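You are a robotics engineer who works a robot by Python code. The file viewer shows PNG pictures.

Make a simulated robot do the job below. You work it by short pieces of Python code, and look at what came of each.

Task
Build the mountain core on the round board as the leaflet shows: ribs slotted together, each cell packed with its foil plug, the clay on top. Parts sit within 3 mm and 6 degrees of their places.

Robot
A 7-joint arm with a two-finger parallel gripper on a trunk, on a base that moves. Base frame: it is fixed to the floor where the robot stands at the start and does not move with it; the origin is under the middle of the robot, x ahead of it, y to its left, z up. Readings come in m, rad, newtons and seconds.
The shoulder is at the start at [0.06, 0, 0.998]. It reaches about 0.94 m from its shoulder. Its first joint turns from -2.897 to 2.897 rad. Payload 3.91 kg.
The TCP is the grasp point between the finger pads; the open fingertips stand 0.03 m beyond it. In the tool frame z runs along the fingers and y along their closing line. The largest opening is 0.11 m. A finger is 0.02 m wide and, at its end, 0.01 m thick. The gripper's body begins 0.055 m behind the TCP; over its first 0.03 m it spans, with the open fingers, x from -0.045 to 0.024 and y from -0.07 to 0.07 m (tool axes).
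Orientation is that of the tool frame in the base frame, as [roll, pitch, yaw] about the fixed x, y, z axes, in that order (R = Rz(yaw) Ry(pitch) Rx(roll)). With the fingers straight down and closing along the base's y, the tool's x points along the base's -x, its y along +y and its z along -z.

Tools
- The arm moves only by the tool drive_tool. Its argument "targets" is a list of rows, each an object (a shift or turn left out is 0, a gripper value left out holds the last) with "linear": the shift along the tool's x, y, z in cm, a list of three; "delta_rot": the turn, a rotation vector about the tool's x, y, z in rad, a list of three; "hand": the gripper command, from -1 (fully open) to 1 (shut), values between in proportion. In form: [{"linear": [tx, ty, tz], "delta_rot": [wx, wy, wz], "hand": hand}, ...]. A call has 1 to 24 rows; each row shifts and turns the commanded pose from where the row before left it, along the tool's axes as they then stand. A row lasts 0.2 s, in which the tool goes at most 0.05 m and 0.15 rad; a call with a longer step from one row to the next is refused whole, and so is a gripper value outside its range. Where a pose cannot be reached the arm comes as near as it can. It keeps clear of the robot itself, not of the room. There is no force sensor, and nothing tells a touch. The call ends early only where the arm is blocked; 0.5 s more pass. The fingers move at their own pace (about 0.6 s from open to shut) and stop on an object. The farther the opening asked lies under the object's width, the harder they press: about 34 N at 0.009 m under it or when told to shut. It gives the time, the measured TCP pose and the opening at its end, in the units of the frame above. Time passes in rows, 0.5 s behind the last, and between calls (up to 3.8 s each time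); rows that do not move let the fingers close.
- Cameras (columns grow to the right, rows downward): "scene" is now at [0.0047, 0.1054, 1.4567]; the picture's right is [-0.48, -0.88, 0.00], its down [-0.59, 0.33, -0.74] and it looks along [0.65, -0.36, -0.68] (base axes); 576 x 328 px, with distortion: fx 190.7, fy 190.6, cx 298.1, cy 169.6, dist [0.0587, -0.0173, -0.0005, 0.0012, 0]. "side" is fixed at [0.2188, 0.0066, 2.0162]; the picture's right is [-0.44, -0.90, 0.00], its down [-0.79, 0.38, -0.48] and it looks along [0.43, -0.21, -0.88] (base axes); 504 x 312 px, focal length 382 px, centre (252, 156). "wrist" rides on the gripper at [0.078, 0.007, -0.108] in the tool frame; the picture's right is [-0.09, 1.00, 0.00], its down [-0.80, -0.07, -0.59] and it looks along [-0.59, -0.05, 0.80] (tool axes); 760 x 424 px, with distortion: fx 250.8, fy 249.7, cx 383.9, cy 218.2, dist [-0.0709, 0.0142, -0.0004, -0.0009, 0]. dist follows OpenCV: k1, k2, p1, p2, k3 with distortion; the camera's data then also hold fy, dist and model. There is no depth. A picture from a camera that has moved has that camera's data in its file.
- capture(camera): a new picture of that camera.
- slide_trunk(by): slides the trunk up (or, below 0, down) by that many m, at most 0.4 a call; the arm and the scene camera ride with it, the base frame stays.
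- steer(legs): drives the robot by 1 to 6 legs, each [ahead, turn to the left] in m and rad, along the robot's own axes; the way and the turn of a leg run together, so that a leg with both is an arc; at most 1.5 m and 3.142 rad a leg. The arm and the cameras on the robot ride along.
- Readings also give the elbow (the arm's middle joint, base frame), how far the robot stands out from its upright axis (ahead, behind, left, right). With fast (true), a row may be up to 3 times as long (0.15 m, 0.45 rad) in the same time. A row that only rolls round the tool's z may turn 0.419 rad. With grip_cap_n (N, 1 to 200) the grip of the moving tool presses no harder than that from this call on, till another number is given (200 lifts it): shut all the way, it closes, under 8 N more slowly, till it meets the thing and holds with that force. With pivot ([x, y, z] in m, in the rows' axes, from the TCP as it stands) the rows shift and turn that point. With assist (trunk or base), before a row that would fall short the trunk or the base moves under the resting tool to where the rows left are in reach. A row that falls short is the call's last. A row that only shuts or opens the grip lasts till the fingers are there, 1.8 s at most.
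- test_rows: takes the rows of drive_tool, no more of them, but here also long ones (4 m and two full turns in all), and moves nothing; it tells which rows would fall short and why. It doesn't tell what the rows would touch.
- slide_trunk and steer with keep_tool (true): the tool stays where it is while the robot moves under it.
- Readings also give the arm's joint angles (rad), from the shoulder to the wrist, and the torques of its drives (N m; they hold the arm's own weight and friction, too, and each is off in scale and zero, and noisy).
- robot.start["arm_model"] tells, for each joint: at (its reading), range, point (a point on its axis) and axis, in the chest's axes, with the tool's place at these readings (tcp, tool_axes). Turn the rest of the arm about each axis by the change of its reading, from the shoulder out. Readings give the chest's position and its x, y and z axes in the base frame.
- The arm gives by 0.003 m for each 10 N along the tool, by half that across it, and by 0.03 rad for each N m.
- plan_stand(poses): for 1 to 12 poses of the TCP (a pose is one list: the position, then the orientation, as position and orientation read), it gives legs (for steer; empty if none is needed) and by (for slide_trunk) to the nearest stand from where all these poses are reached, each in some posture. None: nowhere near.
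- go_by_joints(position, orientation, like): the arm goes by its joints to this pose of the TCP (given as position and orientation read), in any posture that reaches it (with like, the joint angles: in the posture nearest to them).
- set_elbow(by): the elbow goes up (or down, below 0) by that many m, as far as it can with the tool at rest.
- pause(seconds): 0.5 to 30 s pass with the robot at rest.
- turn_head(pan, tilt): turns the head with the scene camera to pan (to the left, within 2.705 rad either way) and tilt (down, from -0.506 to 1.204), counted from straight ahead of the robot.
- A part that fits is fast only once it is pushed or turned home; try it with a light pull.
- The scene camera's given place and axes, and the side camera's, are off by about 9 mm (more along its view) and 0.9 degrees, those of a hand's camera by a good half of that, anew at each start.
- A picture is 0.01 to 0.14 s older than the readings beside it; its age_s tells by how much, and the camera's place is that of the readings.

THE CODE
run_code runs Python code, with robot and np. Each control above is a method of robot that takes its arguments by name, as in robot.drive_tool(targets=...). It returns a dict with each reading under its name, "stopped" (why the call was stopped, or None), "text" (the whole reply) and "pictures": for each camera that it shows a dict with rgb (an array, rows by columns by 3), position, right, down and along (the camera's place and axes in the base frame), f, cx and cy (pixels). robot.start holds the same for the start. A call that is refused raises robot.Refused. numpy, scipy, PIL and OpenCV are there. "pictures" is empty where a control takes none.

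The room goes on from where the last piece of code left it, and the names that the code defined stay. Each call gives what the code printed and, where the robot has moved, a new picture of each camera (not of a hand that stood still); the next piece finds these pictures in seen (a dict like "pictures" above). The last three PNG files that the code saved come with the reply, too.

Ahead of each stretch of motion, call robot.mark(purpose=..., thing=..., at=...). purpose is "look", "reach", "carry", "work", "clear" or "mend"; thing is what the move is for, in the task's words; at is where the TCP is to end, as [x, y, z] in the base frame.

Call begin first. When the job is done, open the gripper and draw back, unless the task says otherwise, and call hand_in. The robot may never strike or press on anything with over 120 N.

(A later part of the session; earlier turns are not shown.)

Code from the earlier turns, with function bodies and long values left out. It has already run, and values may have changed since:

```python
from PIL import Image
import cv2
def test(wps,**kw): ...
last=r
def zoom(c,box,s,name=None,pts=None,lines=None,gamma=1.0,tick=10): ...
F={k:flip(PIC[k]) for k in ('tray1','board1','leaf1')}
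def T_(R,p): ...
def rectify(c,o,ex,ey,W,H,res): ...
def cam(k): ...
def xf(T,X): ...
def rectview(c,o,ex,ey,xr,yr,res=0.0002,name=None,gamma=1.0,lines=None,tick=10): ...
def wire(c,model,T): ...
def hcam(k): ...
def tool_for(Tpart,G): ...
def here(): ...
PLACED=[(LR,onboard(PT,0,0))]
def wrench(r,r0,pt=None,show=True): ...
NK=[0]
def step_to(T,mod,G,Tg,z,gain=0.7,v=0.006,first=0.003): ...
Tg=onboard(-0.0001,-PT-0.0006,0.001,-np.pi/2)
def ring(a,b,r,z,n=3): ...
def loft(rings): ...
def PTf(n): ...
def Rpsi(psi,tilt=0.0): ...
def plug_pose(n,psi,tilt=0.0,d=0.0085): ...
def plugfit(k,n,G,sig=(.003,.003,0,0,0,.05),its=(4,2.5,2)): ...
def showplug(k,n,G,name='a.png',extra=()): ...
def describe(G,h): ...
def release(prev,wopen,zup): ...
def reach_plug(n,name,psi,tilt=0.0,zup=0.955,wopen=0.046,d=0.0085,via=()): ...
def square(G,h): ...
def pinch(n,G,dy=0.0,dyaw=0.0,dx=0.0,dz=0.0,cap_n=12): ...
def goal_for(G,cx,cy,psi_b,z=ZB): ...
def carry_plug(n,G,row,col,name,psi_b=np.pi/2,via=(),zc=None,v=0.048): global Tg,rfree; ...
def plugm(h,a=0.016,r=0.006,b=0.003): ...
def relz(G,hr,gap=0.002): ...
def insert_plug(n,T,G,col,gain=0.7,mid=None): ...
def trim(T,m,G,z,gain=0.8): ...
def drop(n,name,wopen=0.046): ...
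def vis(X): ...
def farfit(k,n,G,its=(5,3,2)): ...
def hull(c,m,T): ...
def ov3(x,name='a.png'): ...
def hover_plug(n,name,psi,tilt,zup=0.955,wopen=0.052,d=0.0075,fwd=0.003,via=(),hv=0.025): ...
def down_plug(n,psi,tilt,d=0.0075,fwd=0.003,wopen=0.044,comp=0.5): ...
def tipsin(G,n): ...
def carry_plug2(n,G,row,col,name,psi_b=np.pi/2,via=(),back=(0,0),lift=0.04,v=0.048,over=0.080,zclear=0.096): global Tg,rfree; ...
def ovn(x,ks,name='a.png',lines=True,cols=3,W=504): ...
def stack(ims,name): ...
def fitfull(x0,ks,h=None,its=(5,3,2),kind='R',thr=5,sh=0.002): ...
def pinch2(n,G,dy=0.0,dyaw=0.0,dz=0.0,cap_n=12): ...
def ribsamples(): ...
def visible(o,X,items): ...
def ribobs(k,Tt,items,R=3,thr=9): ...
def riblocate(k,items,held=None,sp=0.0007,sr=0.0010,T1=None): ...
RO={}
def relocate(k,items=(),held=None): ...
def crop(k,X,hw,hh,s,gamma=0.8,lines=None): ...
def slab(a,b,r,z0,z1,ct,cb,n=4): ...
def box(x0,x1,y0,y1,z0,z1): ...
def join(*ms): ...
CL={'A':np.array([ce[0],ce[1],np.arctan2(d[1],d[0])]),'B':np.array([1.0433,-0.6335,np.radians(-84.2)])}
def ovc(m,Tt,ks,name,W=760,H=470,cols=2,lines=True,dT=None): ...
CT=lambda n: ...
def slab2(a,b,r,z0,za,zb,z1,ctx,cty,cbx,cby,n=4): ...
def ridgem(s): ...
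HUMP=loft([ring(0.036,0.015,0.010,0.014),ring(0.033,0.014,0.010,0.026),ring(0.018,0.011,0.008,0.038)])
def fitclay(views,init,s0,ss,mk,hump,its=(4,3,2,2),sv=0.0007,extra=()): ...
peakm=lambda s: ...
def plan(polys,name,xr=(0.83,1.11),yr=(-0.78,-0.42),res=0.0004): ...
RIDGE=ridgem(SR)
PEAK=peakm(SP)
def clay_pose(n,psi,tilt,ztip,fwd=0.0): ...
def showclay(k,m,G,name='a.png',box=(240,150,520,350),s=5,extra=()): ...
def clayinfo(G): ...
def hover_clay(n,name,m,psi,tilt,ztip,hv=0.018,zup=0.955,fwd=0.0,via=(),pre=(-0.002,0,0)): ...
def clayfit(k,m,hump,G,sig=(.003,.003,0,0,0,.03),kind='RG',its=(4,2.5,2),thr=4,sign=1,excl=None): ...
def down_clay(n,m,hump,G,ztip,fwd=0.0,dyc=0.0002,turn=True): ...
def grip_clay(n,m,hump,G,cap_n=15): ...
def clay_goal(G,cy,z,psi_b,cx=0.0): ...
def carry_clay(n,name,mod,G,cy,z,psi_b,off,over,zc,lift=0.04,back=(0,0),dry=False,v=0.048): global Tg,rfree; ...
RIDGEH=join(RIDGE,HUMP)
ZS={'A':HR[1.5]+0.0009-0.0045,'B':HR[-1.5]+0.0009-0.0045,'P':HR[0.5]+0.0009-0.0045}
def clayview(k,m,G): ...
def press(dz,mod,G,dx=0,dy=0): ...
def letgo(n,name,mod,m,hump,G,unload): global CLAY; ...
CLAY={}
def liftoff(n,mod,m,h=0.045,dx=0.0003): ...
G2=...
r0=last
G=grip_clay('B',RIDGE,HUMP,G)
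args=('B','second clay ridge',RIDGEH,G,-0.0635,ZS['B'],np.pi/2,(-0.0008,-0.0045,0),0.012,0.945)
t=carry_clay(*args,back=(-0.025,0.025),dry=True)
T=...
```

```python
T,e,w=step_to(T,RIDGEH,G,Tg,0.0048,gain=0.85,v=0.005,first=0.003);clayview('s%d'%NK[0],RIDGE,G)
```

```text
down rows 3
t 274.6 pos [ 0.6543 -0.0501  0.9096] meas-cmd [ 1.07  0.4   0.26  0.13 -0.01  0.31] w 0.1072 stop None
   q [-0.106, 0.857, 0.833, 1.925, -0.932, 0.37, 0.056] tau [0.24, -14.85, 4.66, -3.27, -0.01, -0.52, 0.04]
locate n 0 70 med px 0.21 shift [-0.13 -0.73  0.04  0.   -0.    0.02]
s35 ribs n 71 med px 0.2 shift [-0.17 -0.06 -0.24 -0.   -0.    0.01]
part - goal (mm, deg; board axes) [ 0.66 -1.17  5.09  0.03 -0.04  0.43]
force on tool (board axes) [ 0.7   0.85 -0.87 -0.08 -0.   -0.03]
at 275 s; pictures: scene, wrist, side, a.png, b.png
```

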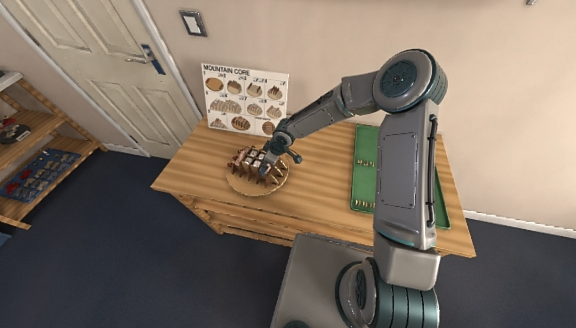

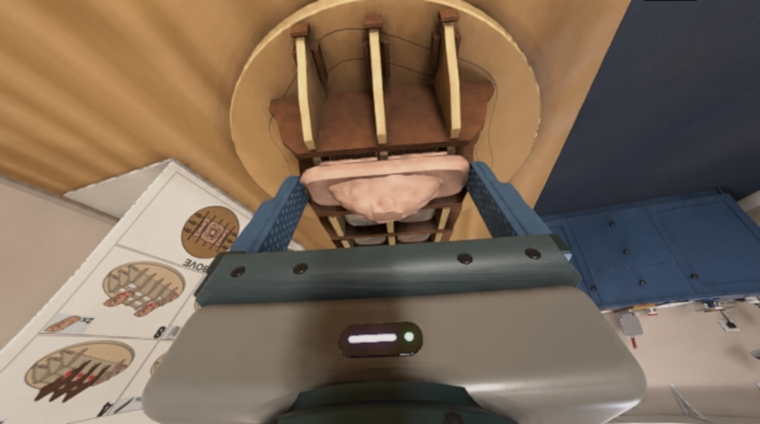

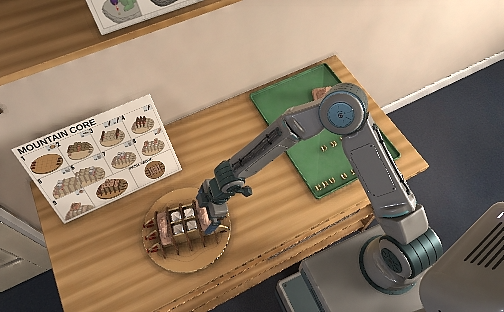

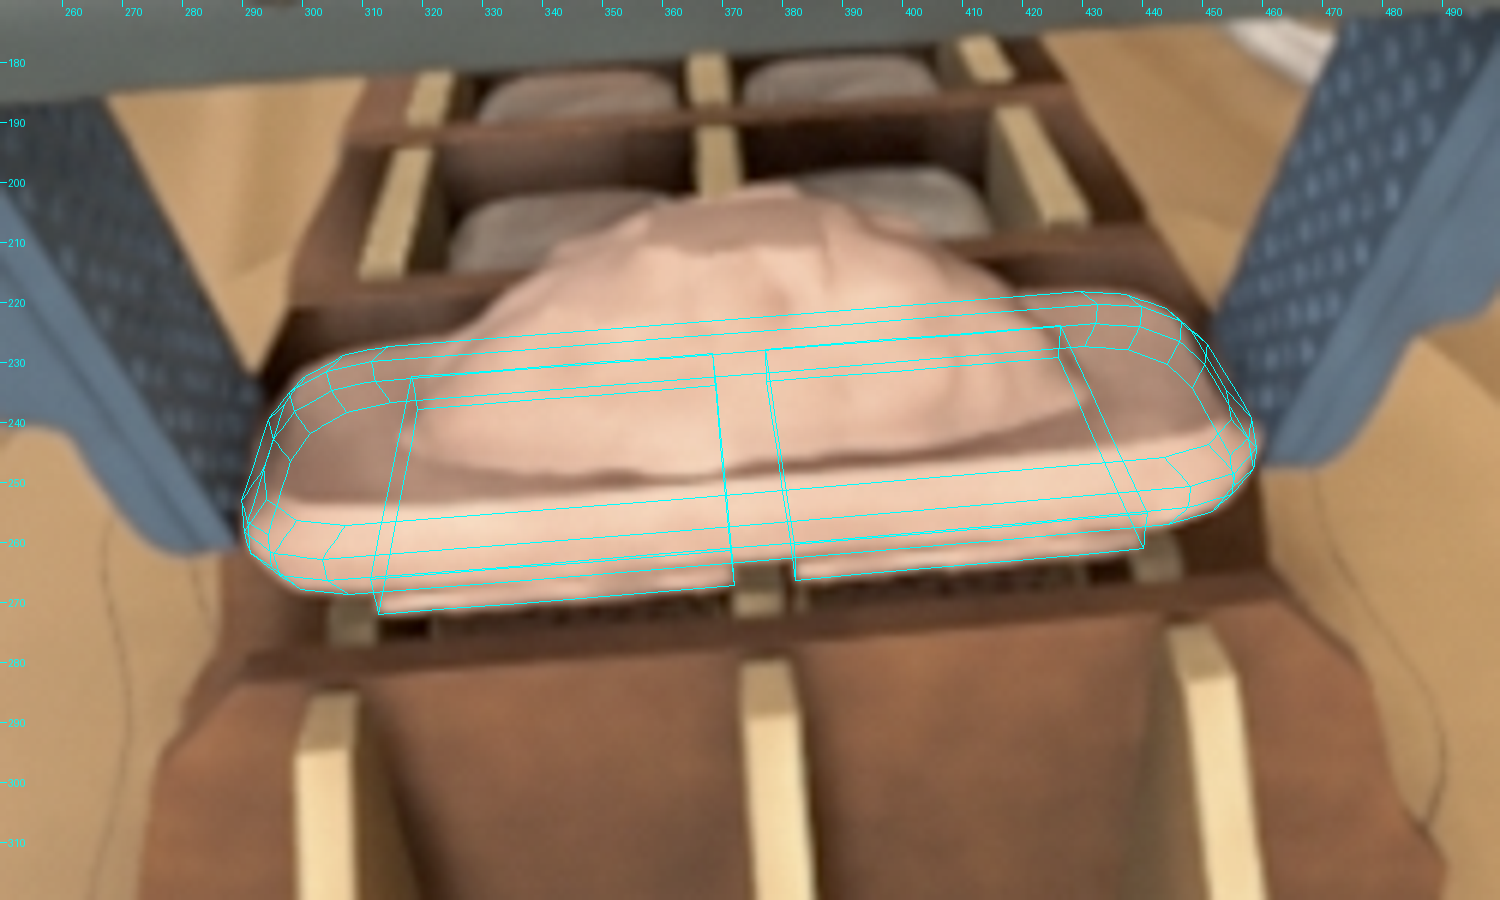

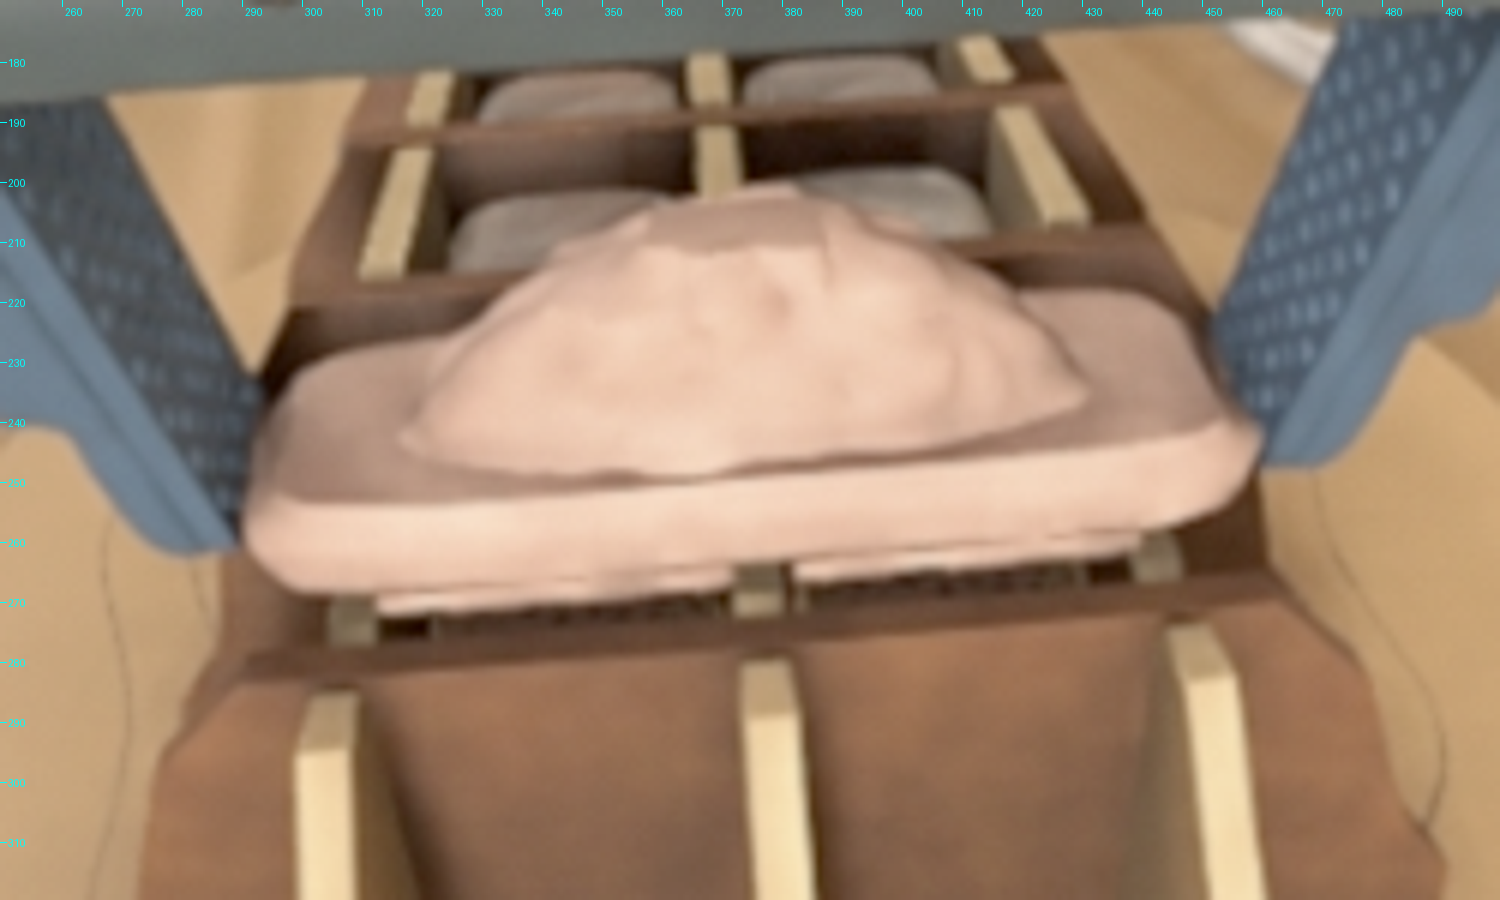

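```python
robot.mark(purpose='work',thing='second clay ridge',at=[float(a) for a in tool_for(Tg,G)[0]])
T,e,w=step_to(T,RIDGEH,G,Tg,-0.003,gain=1.0,v=0.0025,first=0.001);clayview('s%d'%NK[0],RIDGE,G)
```

```text
down rows 5
t 275.6 pos [ 0.6528 -0.0491  0.9032] meas-cmd [ 0.38  0.18  2.44  0.39 -0.12  0.24] w 0.1072 stop None
   q [-0.127, 0.857, 0.806, 1.927, -0.944, 0.346, 0.079] tau [0.49, -12.58, 2.99, -1.51, -0.04, 0.21, 0.02]
locate n 0 66 med px 0.25 shift [ 0.1  -0.47 -0.01  0.01 -0.01 -0.  ]
s36 ribs n 88 med px 0.25 shift [ 0.56  0.16 -0.17 -0.   -0.    0.  ]
part - goal (mm, deg; board axes) [-0.1   0.08 -0.55  0.3  -0.08 -0.06]
force on tool (board axes) [ 0.99  2.04  4.3  -0.09  0.05 -0.04]
at 276 s; pictures: scene, wrist, side, a.png, b.png
```

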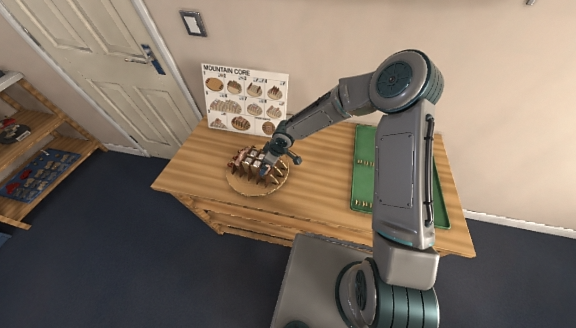

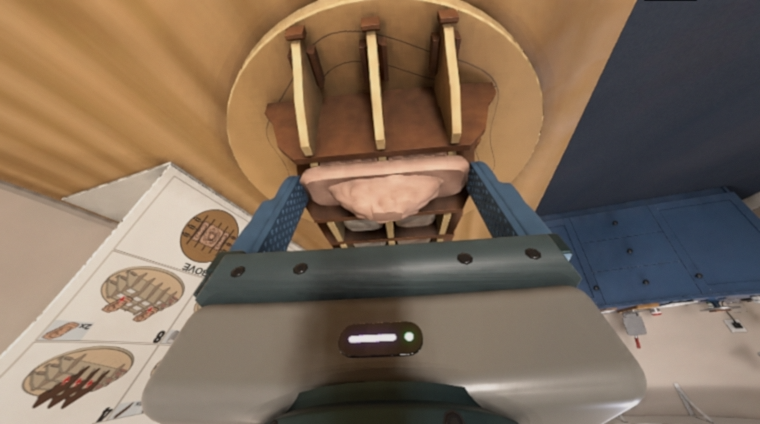

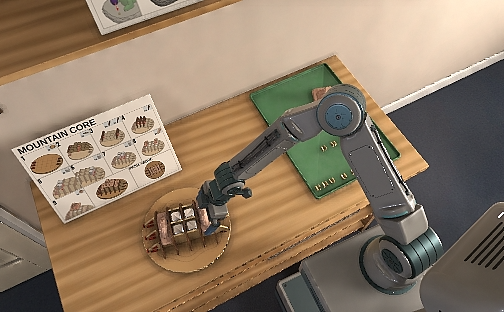

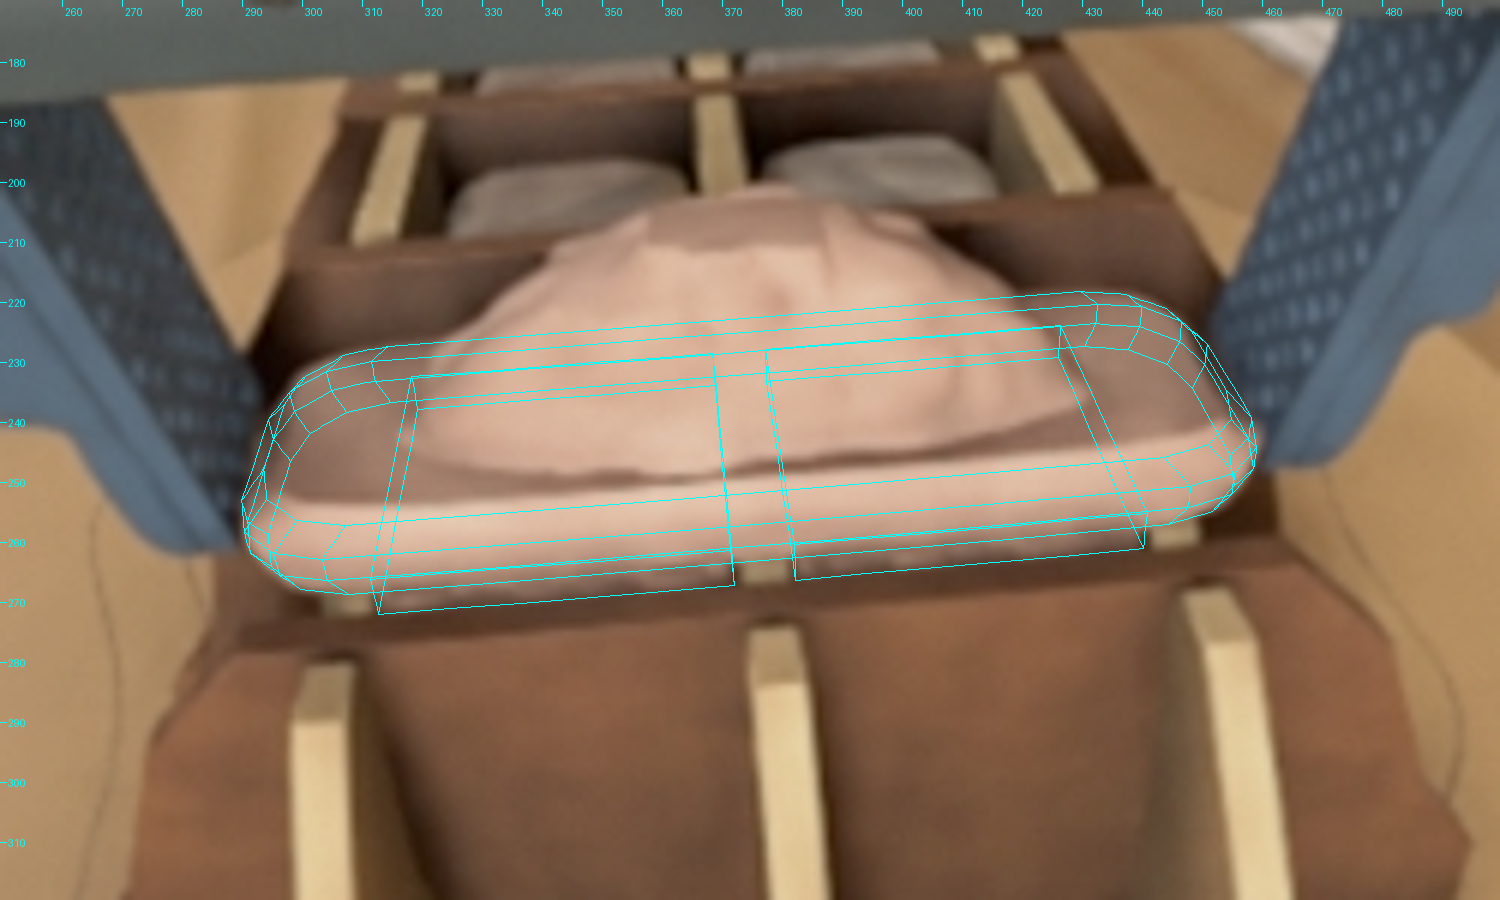

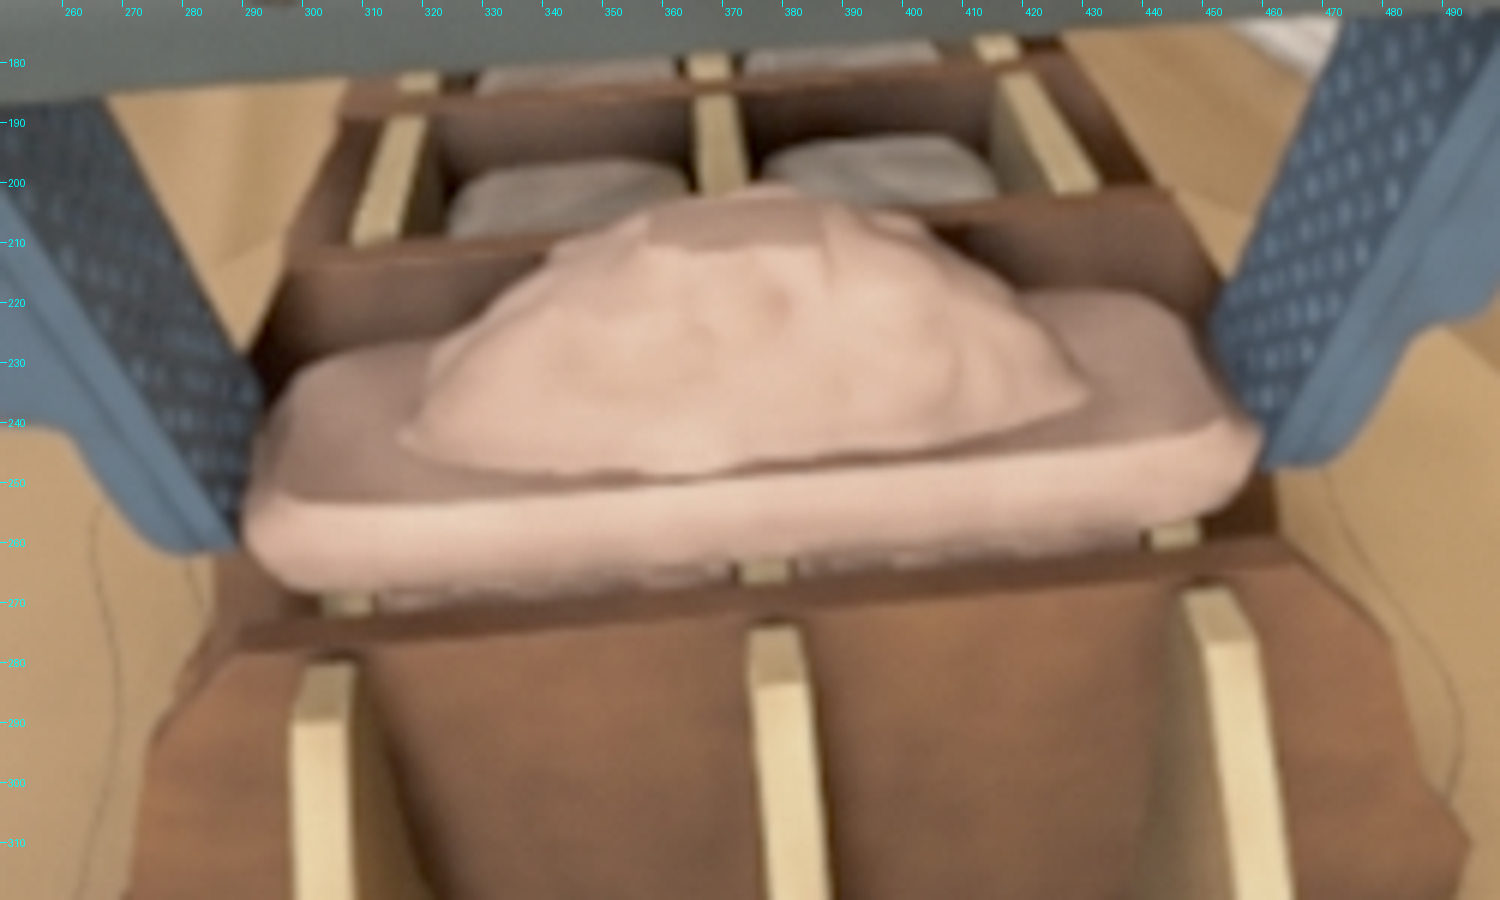

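```python
T,G2=letgo('B','second clay ridge',RIDGEH,RIDGE,HUMP,G,0.0024)
```

```text
open rows 4
t 276.5 pos [ 0.6534 -0.0492  0.9041] meas-cmd [ 0.74 -0.37  0.41  0.03 -0.26  0.27] w 0.1103 stop None
   q [-0.129, 0.853, 0.803, 1.929, -0.944, 0.349, 0.082] tau [0.2, -14.1, 4.2, -3.4, 0.07, -0.34, 0.01]
locate n 0 63 med px 0.21 shift [-0.57 -0.7  -0.33  0.01  0.    0.01]
r_B ribs n 84 med px 0.29 shift [-0.47 -0.04 -0.52 -0.    0.    0.  ]
part origin in tool mm [ 3.31 -0.48 35.76] long axis in tool [-0.0005 -1.     -0.0012] tips in part mm [[-0.5, -8.4, 2.6], [-0.5, 9.9, 10.6]]
at 277 s; pictures: scene, wrist, side, a.png, b.png
```

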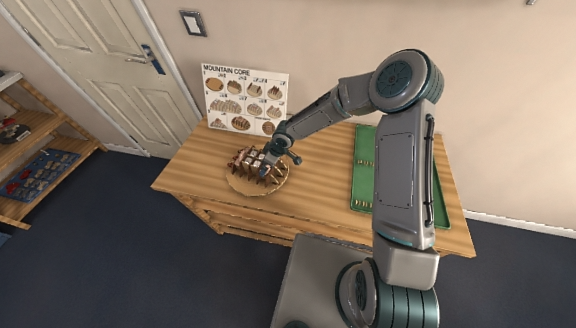

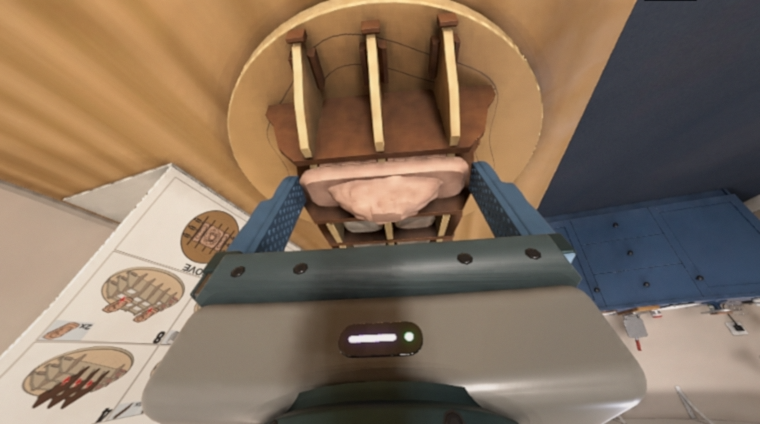

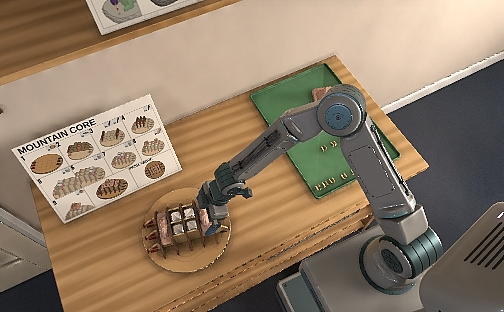

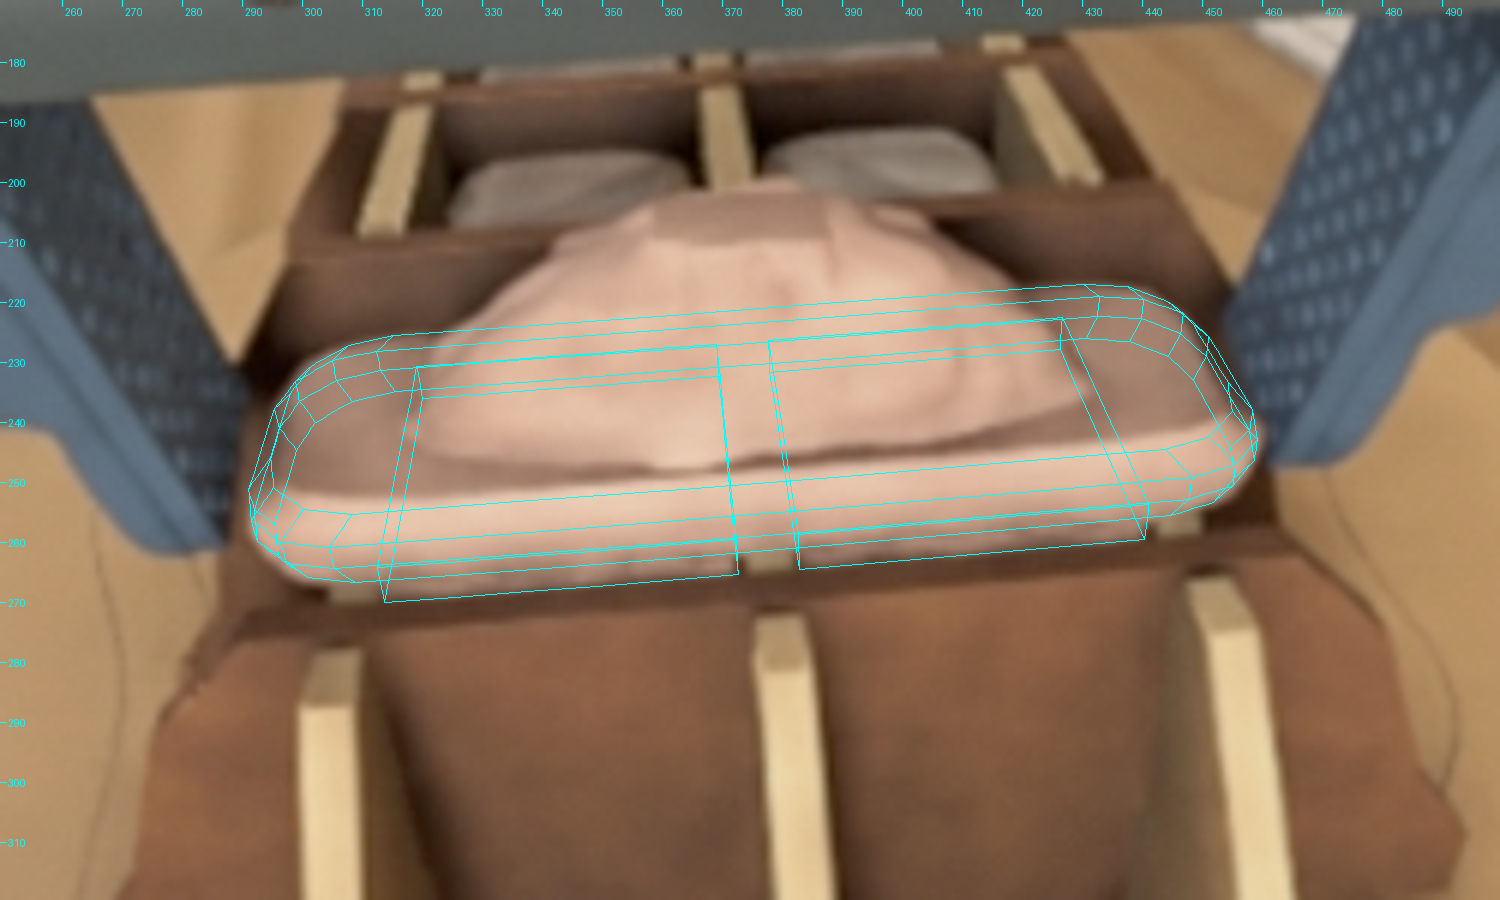

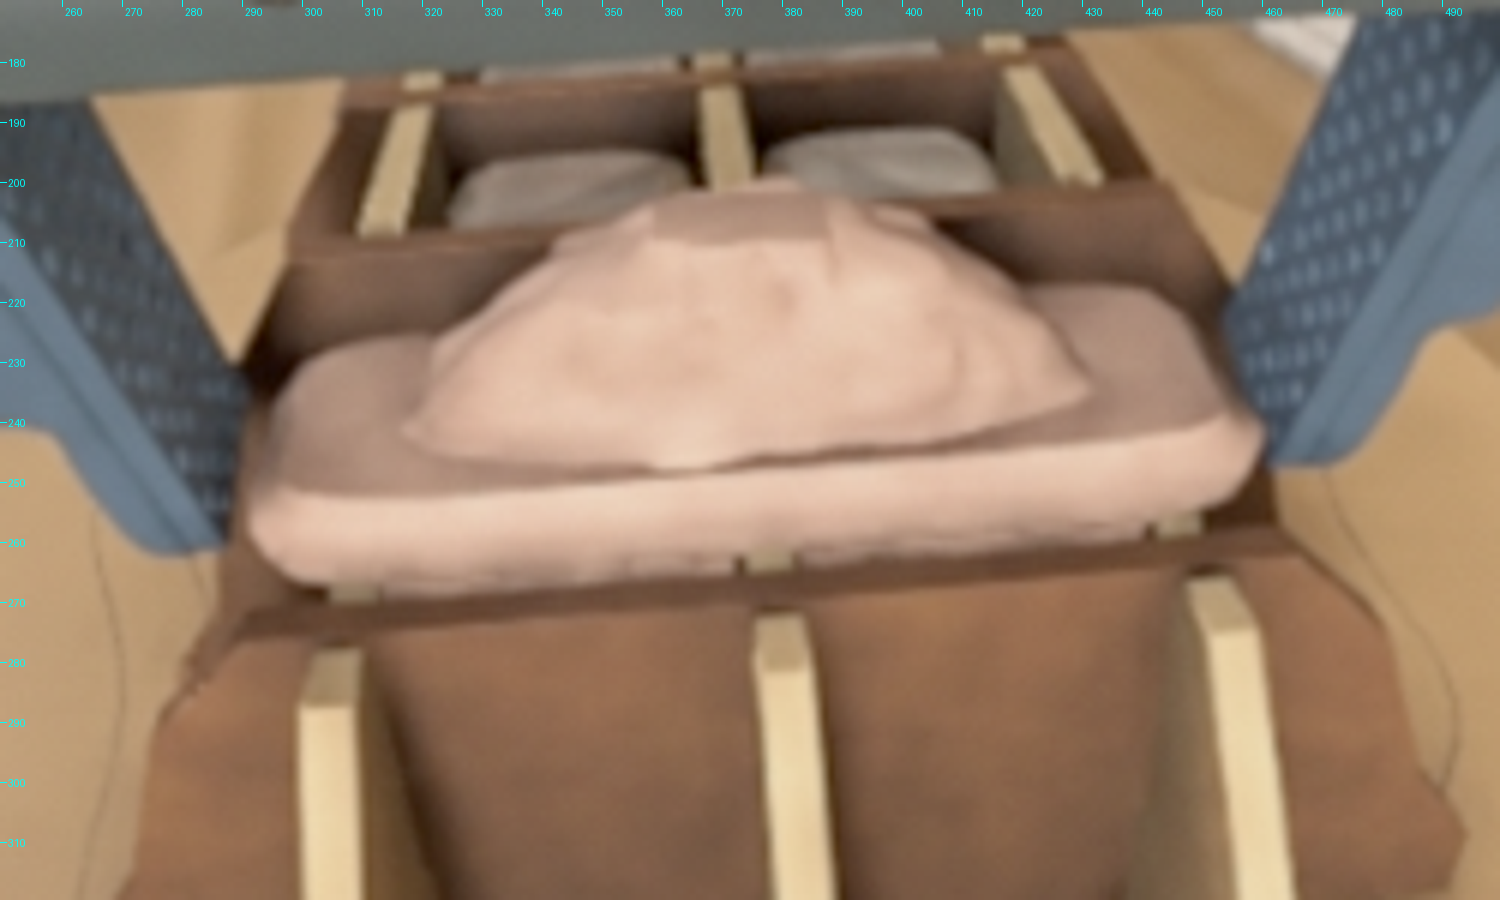

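```python
T,G2=liftoff('B',RIDGEH,RIDGE,h=0.048,dx=0.0003)
```

```text
up rows 5
t 277.9 pos [ 0.6544 -0.0496  0.9529] meas-cmd [ 1.05 -0.17  1.77 -0.05 -0.25  0.23] w 0.1103 stop None
   q [-0.035, 0.812, 0.951, 1.92, -0.885, 0.469, 0.035] tau [0.54, -12.97, 4.74, -4.02, 0.14, -0.32, -0.04]
locate n 0 126 med px 0.21 shift [-0.04 -0.98  0.25  0.02 -0.01 -0.02]
u_B ribs n 161 med px 0.28 shift [-0.01 -0.12 -0.47 -0.    0.01  0.  ]
at 278 s; pictures: scene, wrist, side, a.png, b.png
```

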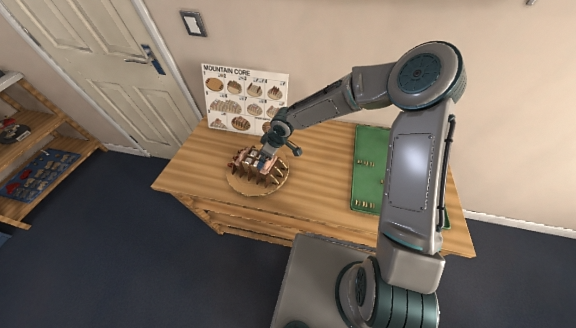

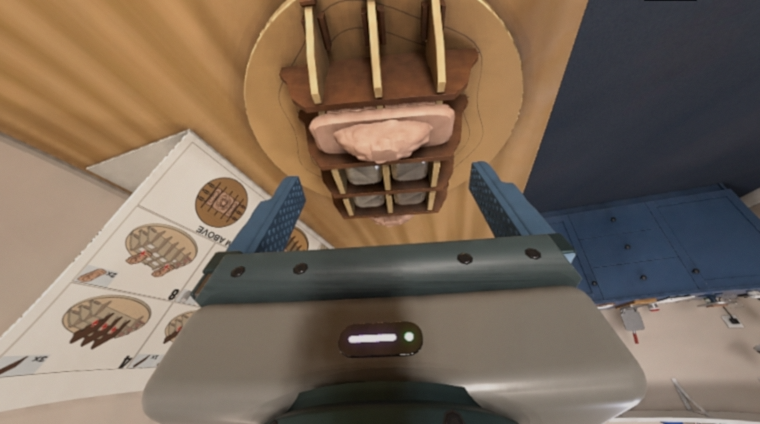

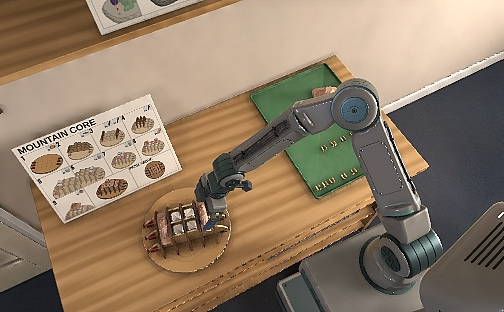

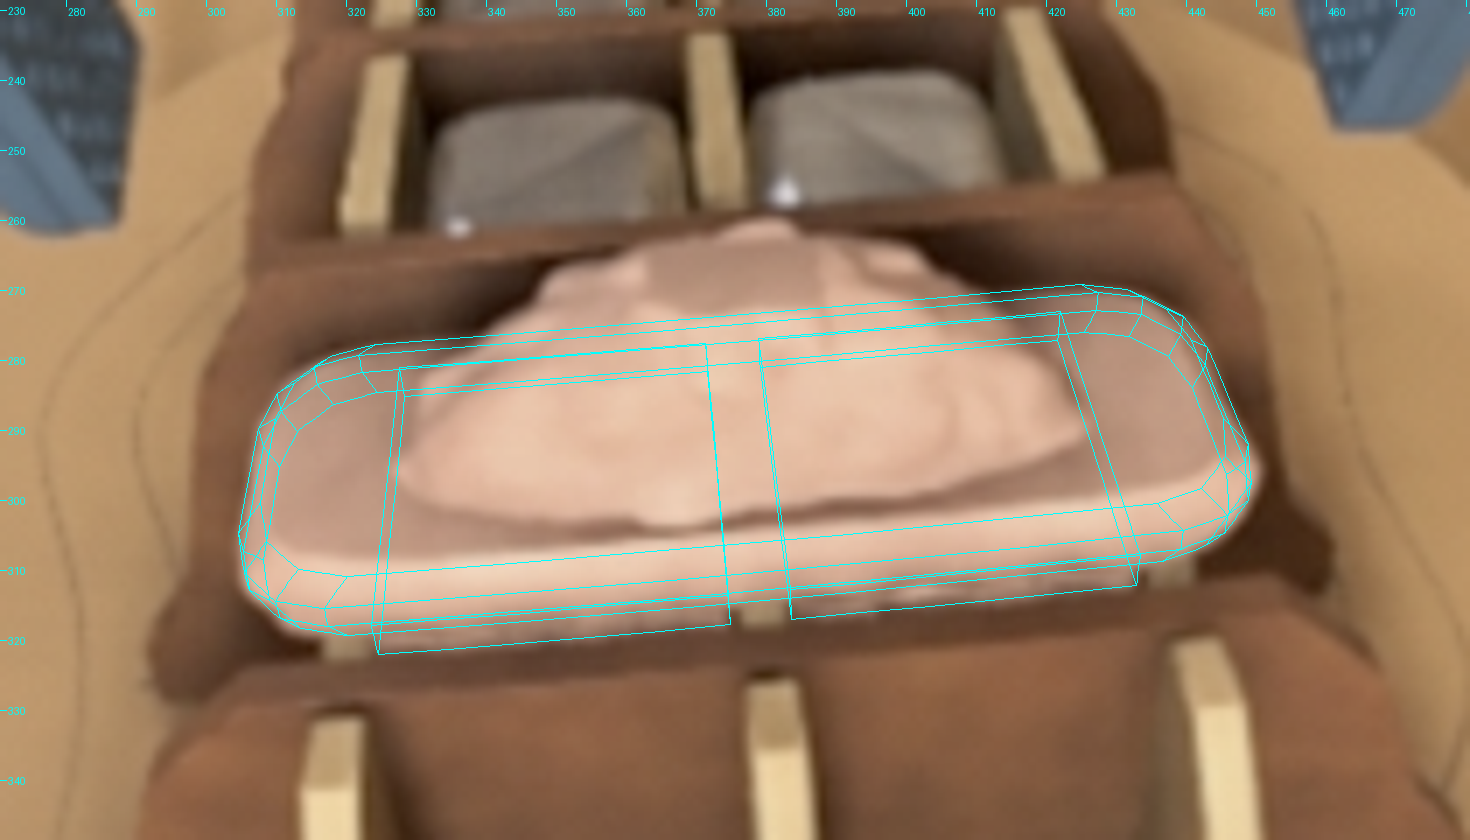

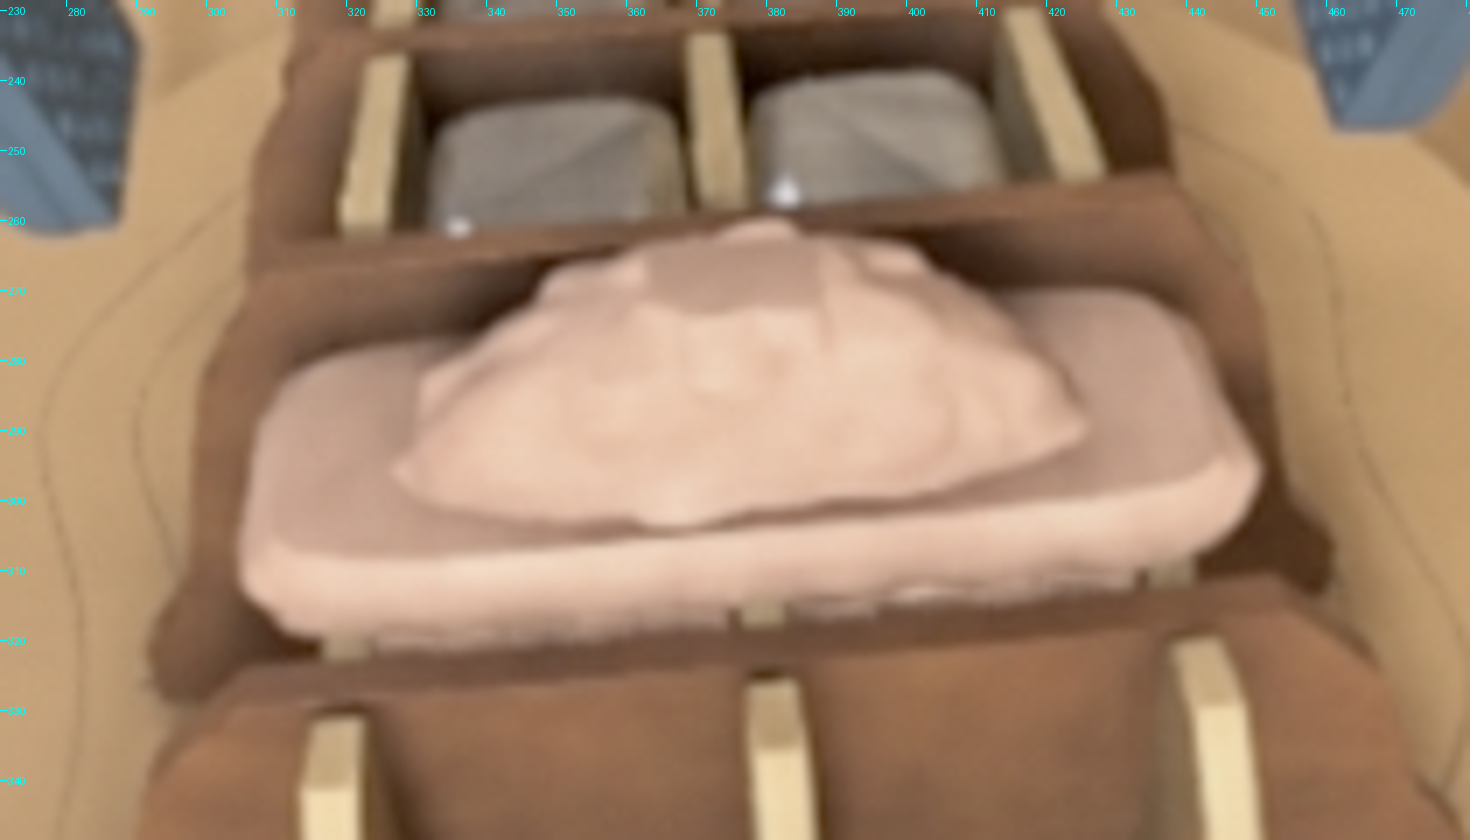

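```python
PLACED.append((RIDGEH,CLAY['B']))
Tp_=CT('P')
ims=[rectview(cam(k),xf(Tp_,[0,0,0.0576]),Tp_[:3,0],Tp_[:3,1],(-0.06,0.06),(-0.05,0.05),res=0.00022,gamma=0.8) for k in['hC','tray1']]
im=Image.new('RGB',(ims[0].width*2,ims[0].height));im.paste(ims[0],(0,0));im.paste(ims[1],(ims[0].width,0));im.save('a.png')
# leaflet, view from above, averaged over several close pictures
n_=np.array([1,0,-0.58]);n_/=np.linalg.norm(n_);ey=np.array([0.58,0,1.]);ey/=np.linalg.norm(ey);ex=np.array([0,-1.,0]);o_=np.array([0.878,0.0,0.795])
ks=['s34','r_A','s33','s32','p_A','s21','rp8','s20','s19'];A=[]
for k in ks:
    a,_=rectify(cam(k),o_+ex*(-0.095)+ey*0.125,ex,-ey,750,750,0.00016);A.append(a.astype(np.float32))
ref=cv2.GaussianBlur(A[0].mean(2),(0,0),2);acc=[A[0]]
for a in A[1:]:
    Wm=np.eye(3,dtype=np.float32)
    try:
        cc,Wm=cv2.findTransformECC(ref,cv2.GaussianBlur(a.mean(2),(0,0),2),Wm,cv2.MOTION_HOMOGRAPHY,(3,100,1e-6));acc.append(cv2.warpPerspective(a,Wm,(750,750),flags=cv2.INTER_LINEAR|cv2.WARP_INVERSE_MAP))
    except Exception as e: print('skip')
m=np.mean(acc,0);m=m+1.5*(m-cv2.GaussianBlur(m,(0,0),5));Image.fromarray(np.clip(m*1.15,0,255).astype(np.uint8)).resize((1200,1200),Image.BICUBIC).save('b.png')
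zoom(F['leaf2'],(150,235,510,390),4,'c.png',gamma=0.9)
```

```text
at 278 s; pictures: a.png, b.png, c.png
```

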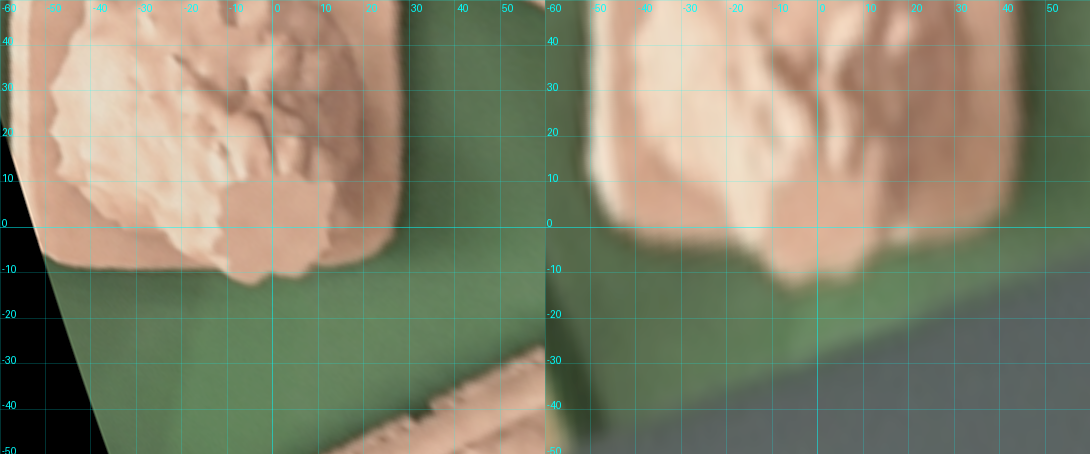

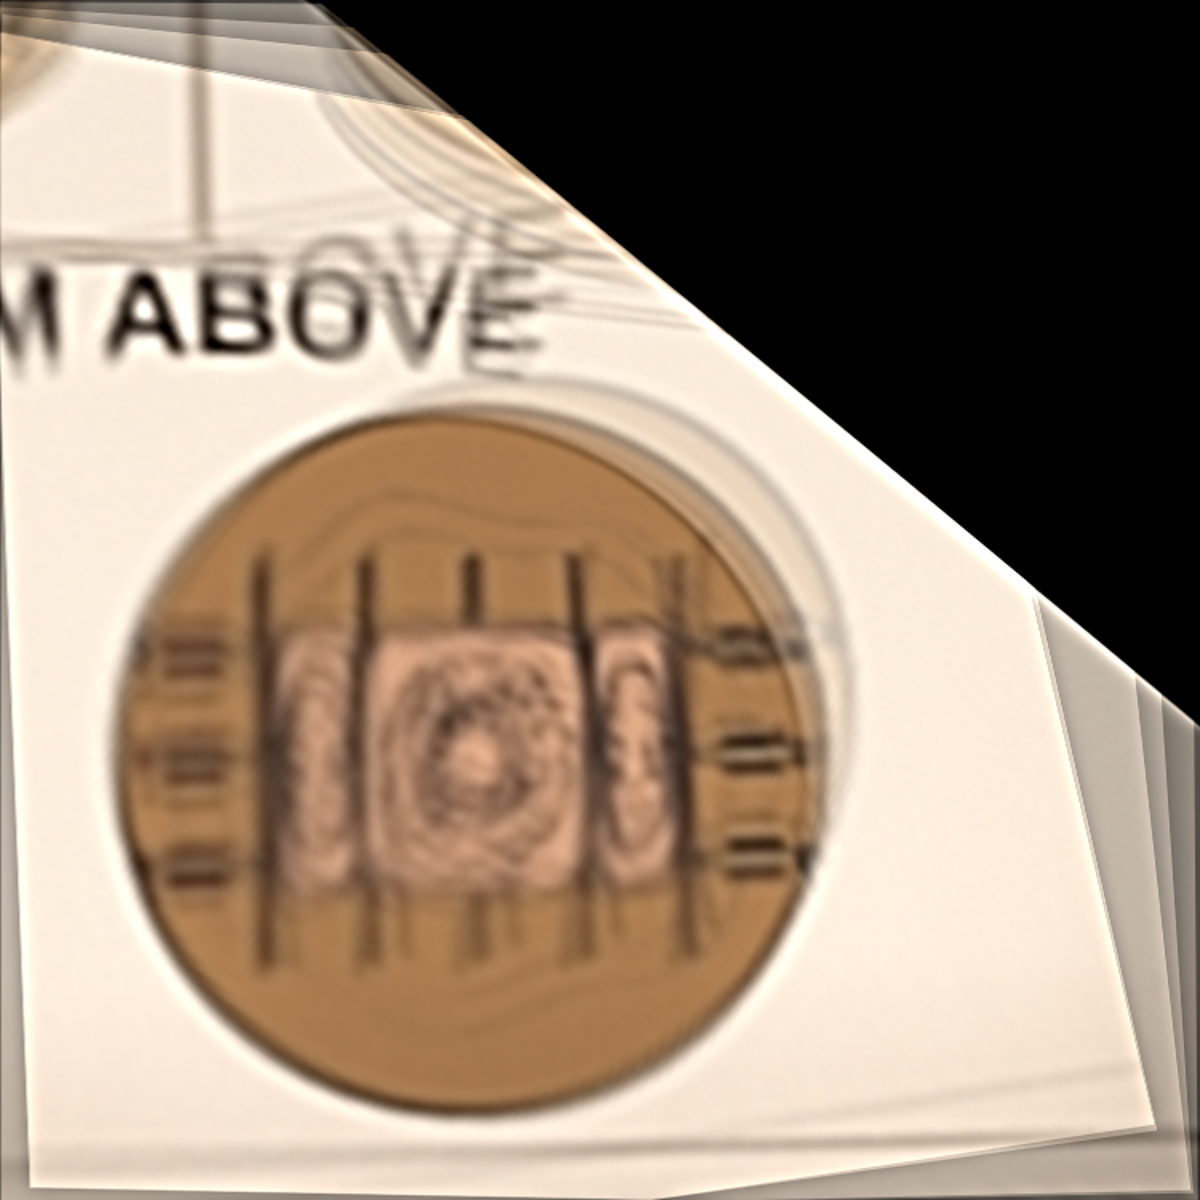

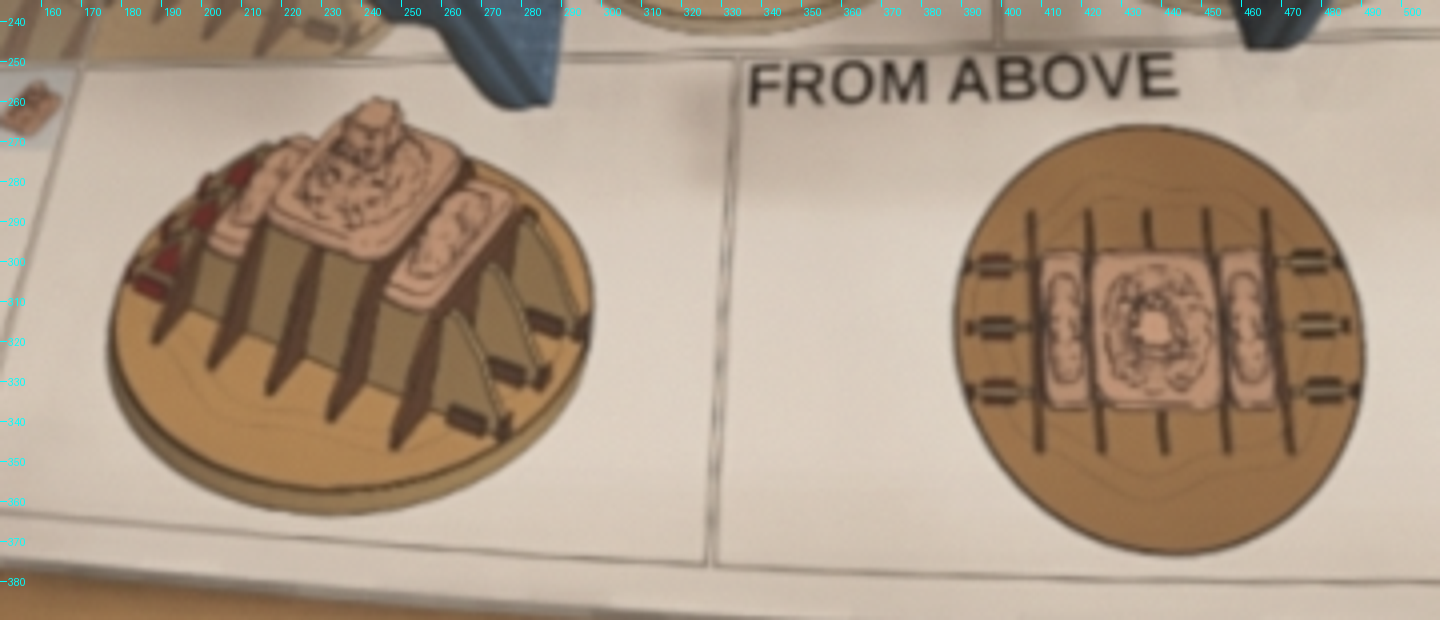

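```python
V=PLACED[6][0][0];print(np.round(V[:len(V)//2][(V[:len(V)//2,1]>0.04)][:,1:]*1e3,1).tolist())
MOUNT=loft([ring(0.042,0.036,0.022,0.014),ring(0.022,0.020,0.012,0.040),ring(0.017,0.017,0.010,0.059)]);PEAKH=join(PEAK,MOUNT)
psiP=CL['P'][2]-np.pi/2;pg,Rg=clay_pose('P',psiP,0,0.0028);p0=here()
Gx=np.linalg.inv(T_(Rg,pg))@CT('P');Tx=clay_goal(Gx,-0.0005,ZS['P'],np.pi/2);p,R=tool_for(Tx,Gx)
t=test([([p0[0],p0[1],0.958],None,None),([pg[0]-0.01,pg[1]+0.025,0.925],Rg,None),(pg,Rg,None),(pg+[-0.01,0,0.12],Rg,None),(p+[0,0,0.04],R,None),(p,R,None)],v=0.12,w=0.4)
if 'every row' in t['text']:
    G=hover_clay('P','clay peak',PEAK,psiP,0.0,0.0028,zup=0.958,pre=(-0.0025,0,0))
    G2=clayfit('h_P',PEAK,MOUNT,G);clayinfo(G2);showclay('h_P',PEAK,G2,box=(255,165,500,335),s=6)
```

```text
[[79.8, 0.0], [79.8, 10.2], [71.9, 21.6], [63.9, 56.3], [52.2, 75.0], [44.9, 21.8], [44.9, 2.3], [47.2, 0.0]]
15 every row is in reach
to P rows 18
t 281.9 pos [ 0.9196 -0.661   0.8555] meas-cmd [ 2.17  0.47 -1.49 -0.16 -0.03  0.38] w 0.1103 stop None
   q [0.508, 1.197, 0.464, 0.99, -0.503, 1.052, 0.278] tau [0.38, -20.66, 2.54, -4.97, -0.03, -0.03, 0.02]
part origin in tool mm [-0.52  0.03 49.56] long axis in tool [-0.0068  1.     -0.0031] tips in part mm [[-0.0, 10.5, 19.5], [0.1, -9.5, 19.6]]
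fit n [228] med 0.23 d mm [0.99 0.32 0.  ] deg [0.   0.   0.22] sd [0.04 0.03 0.  ] [0.   0.   0.09]
part origin in tool mm [-0.21  1.02 49.55] long axis in tool [-0.003   1.     -0.0031] tips in part mm [[-1.0, 10.2, 19.5], [-0.9, -9.8, 19.6]]
at 282 s; pictures: scene, wrist, side, a.png
```

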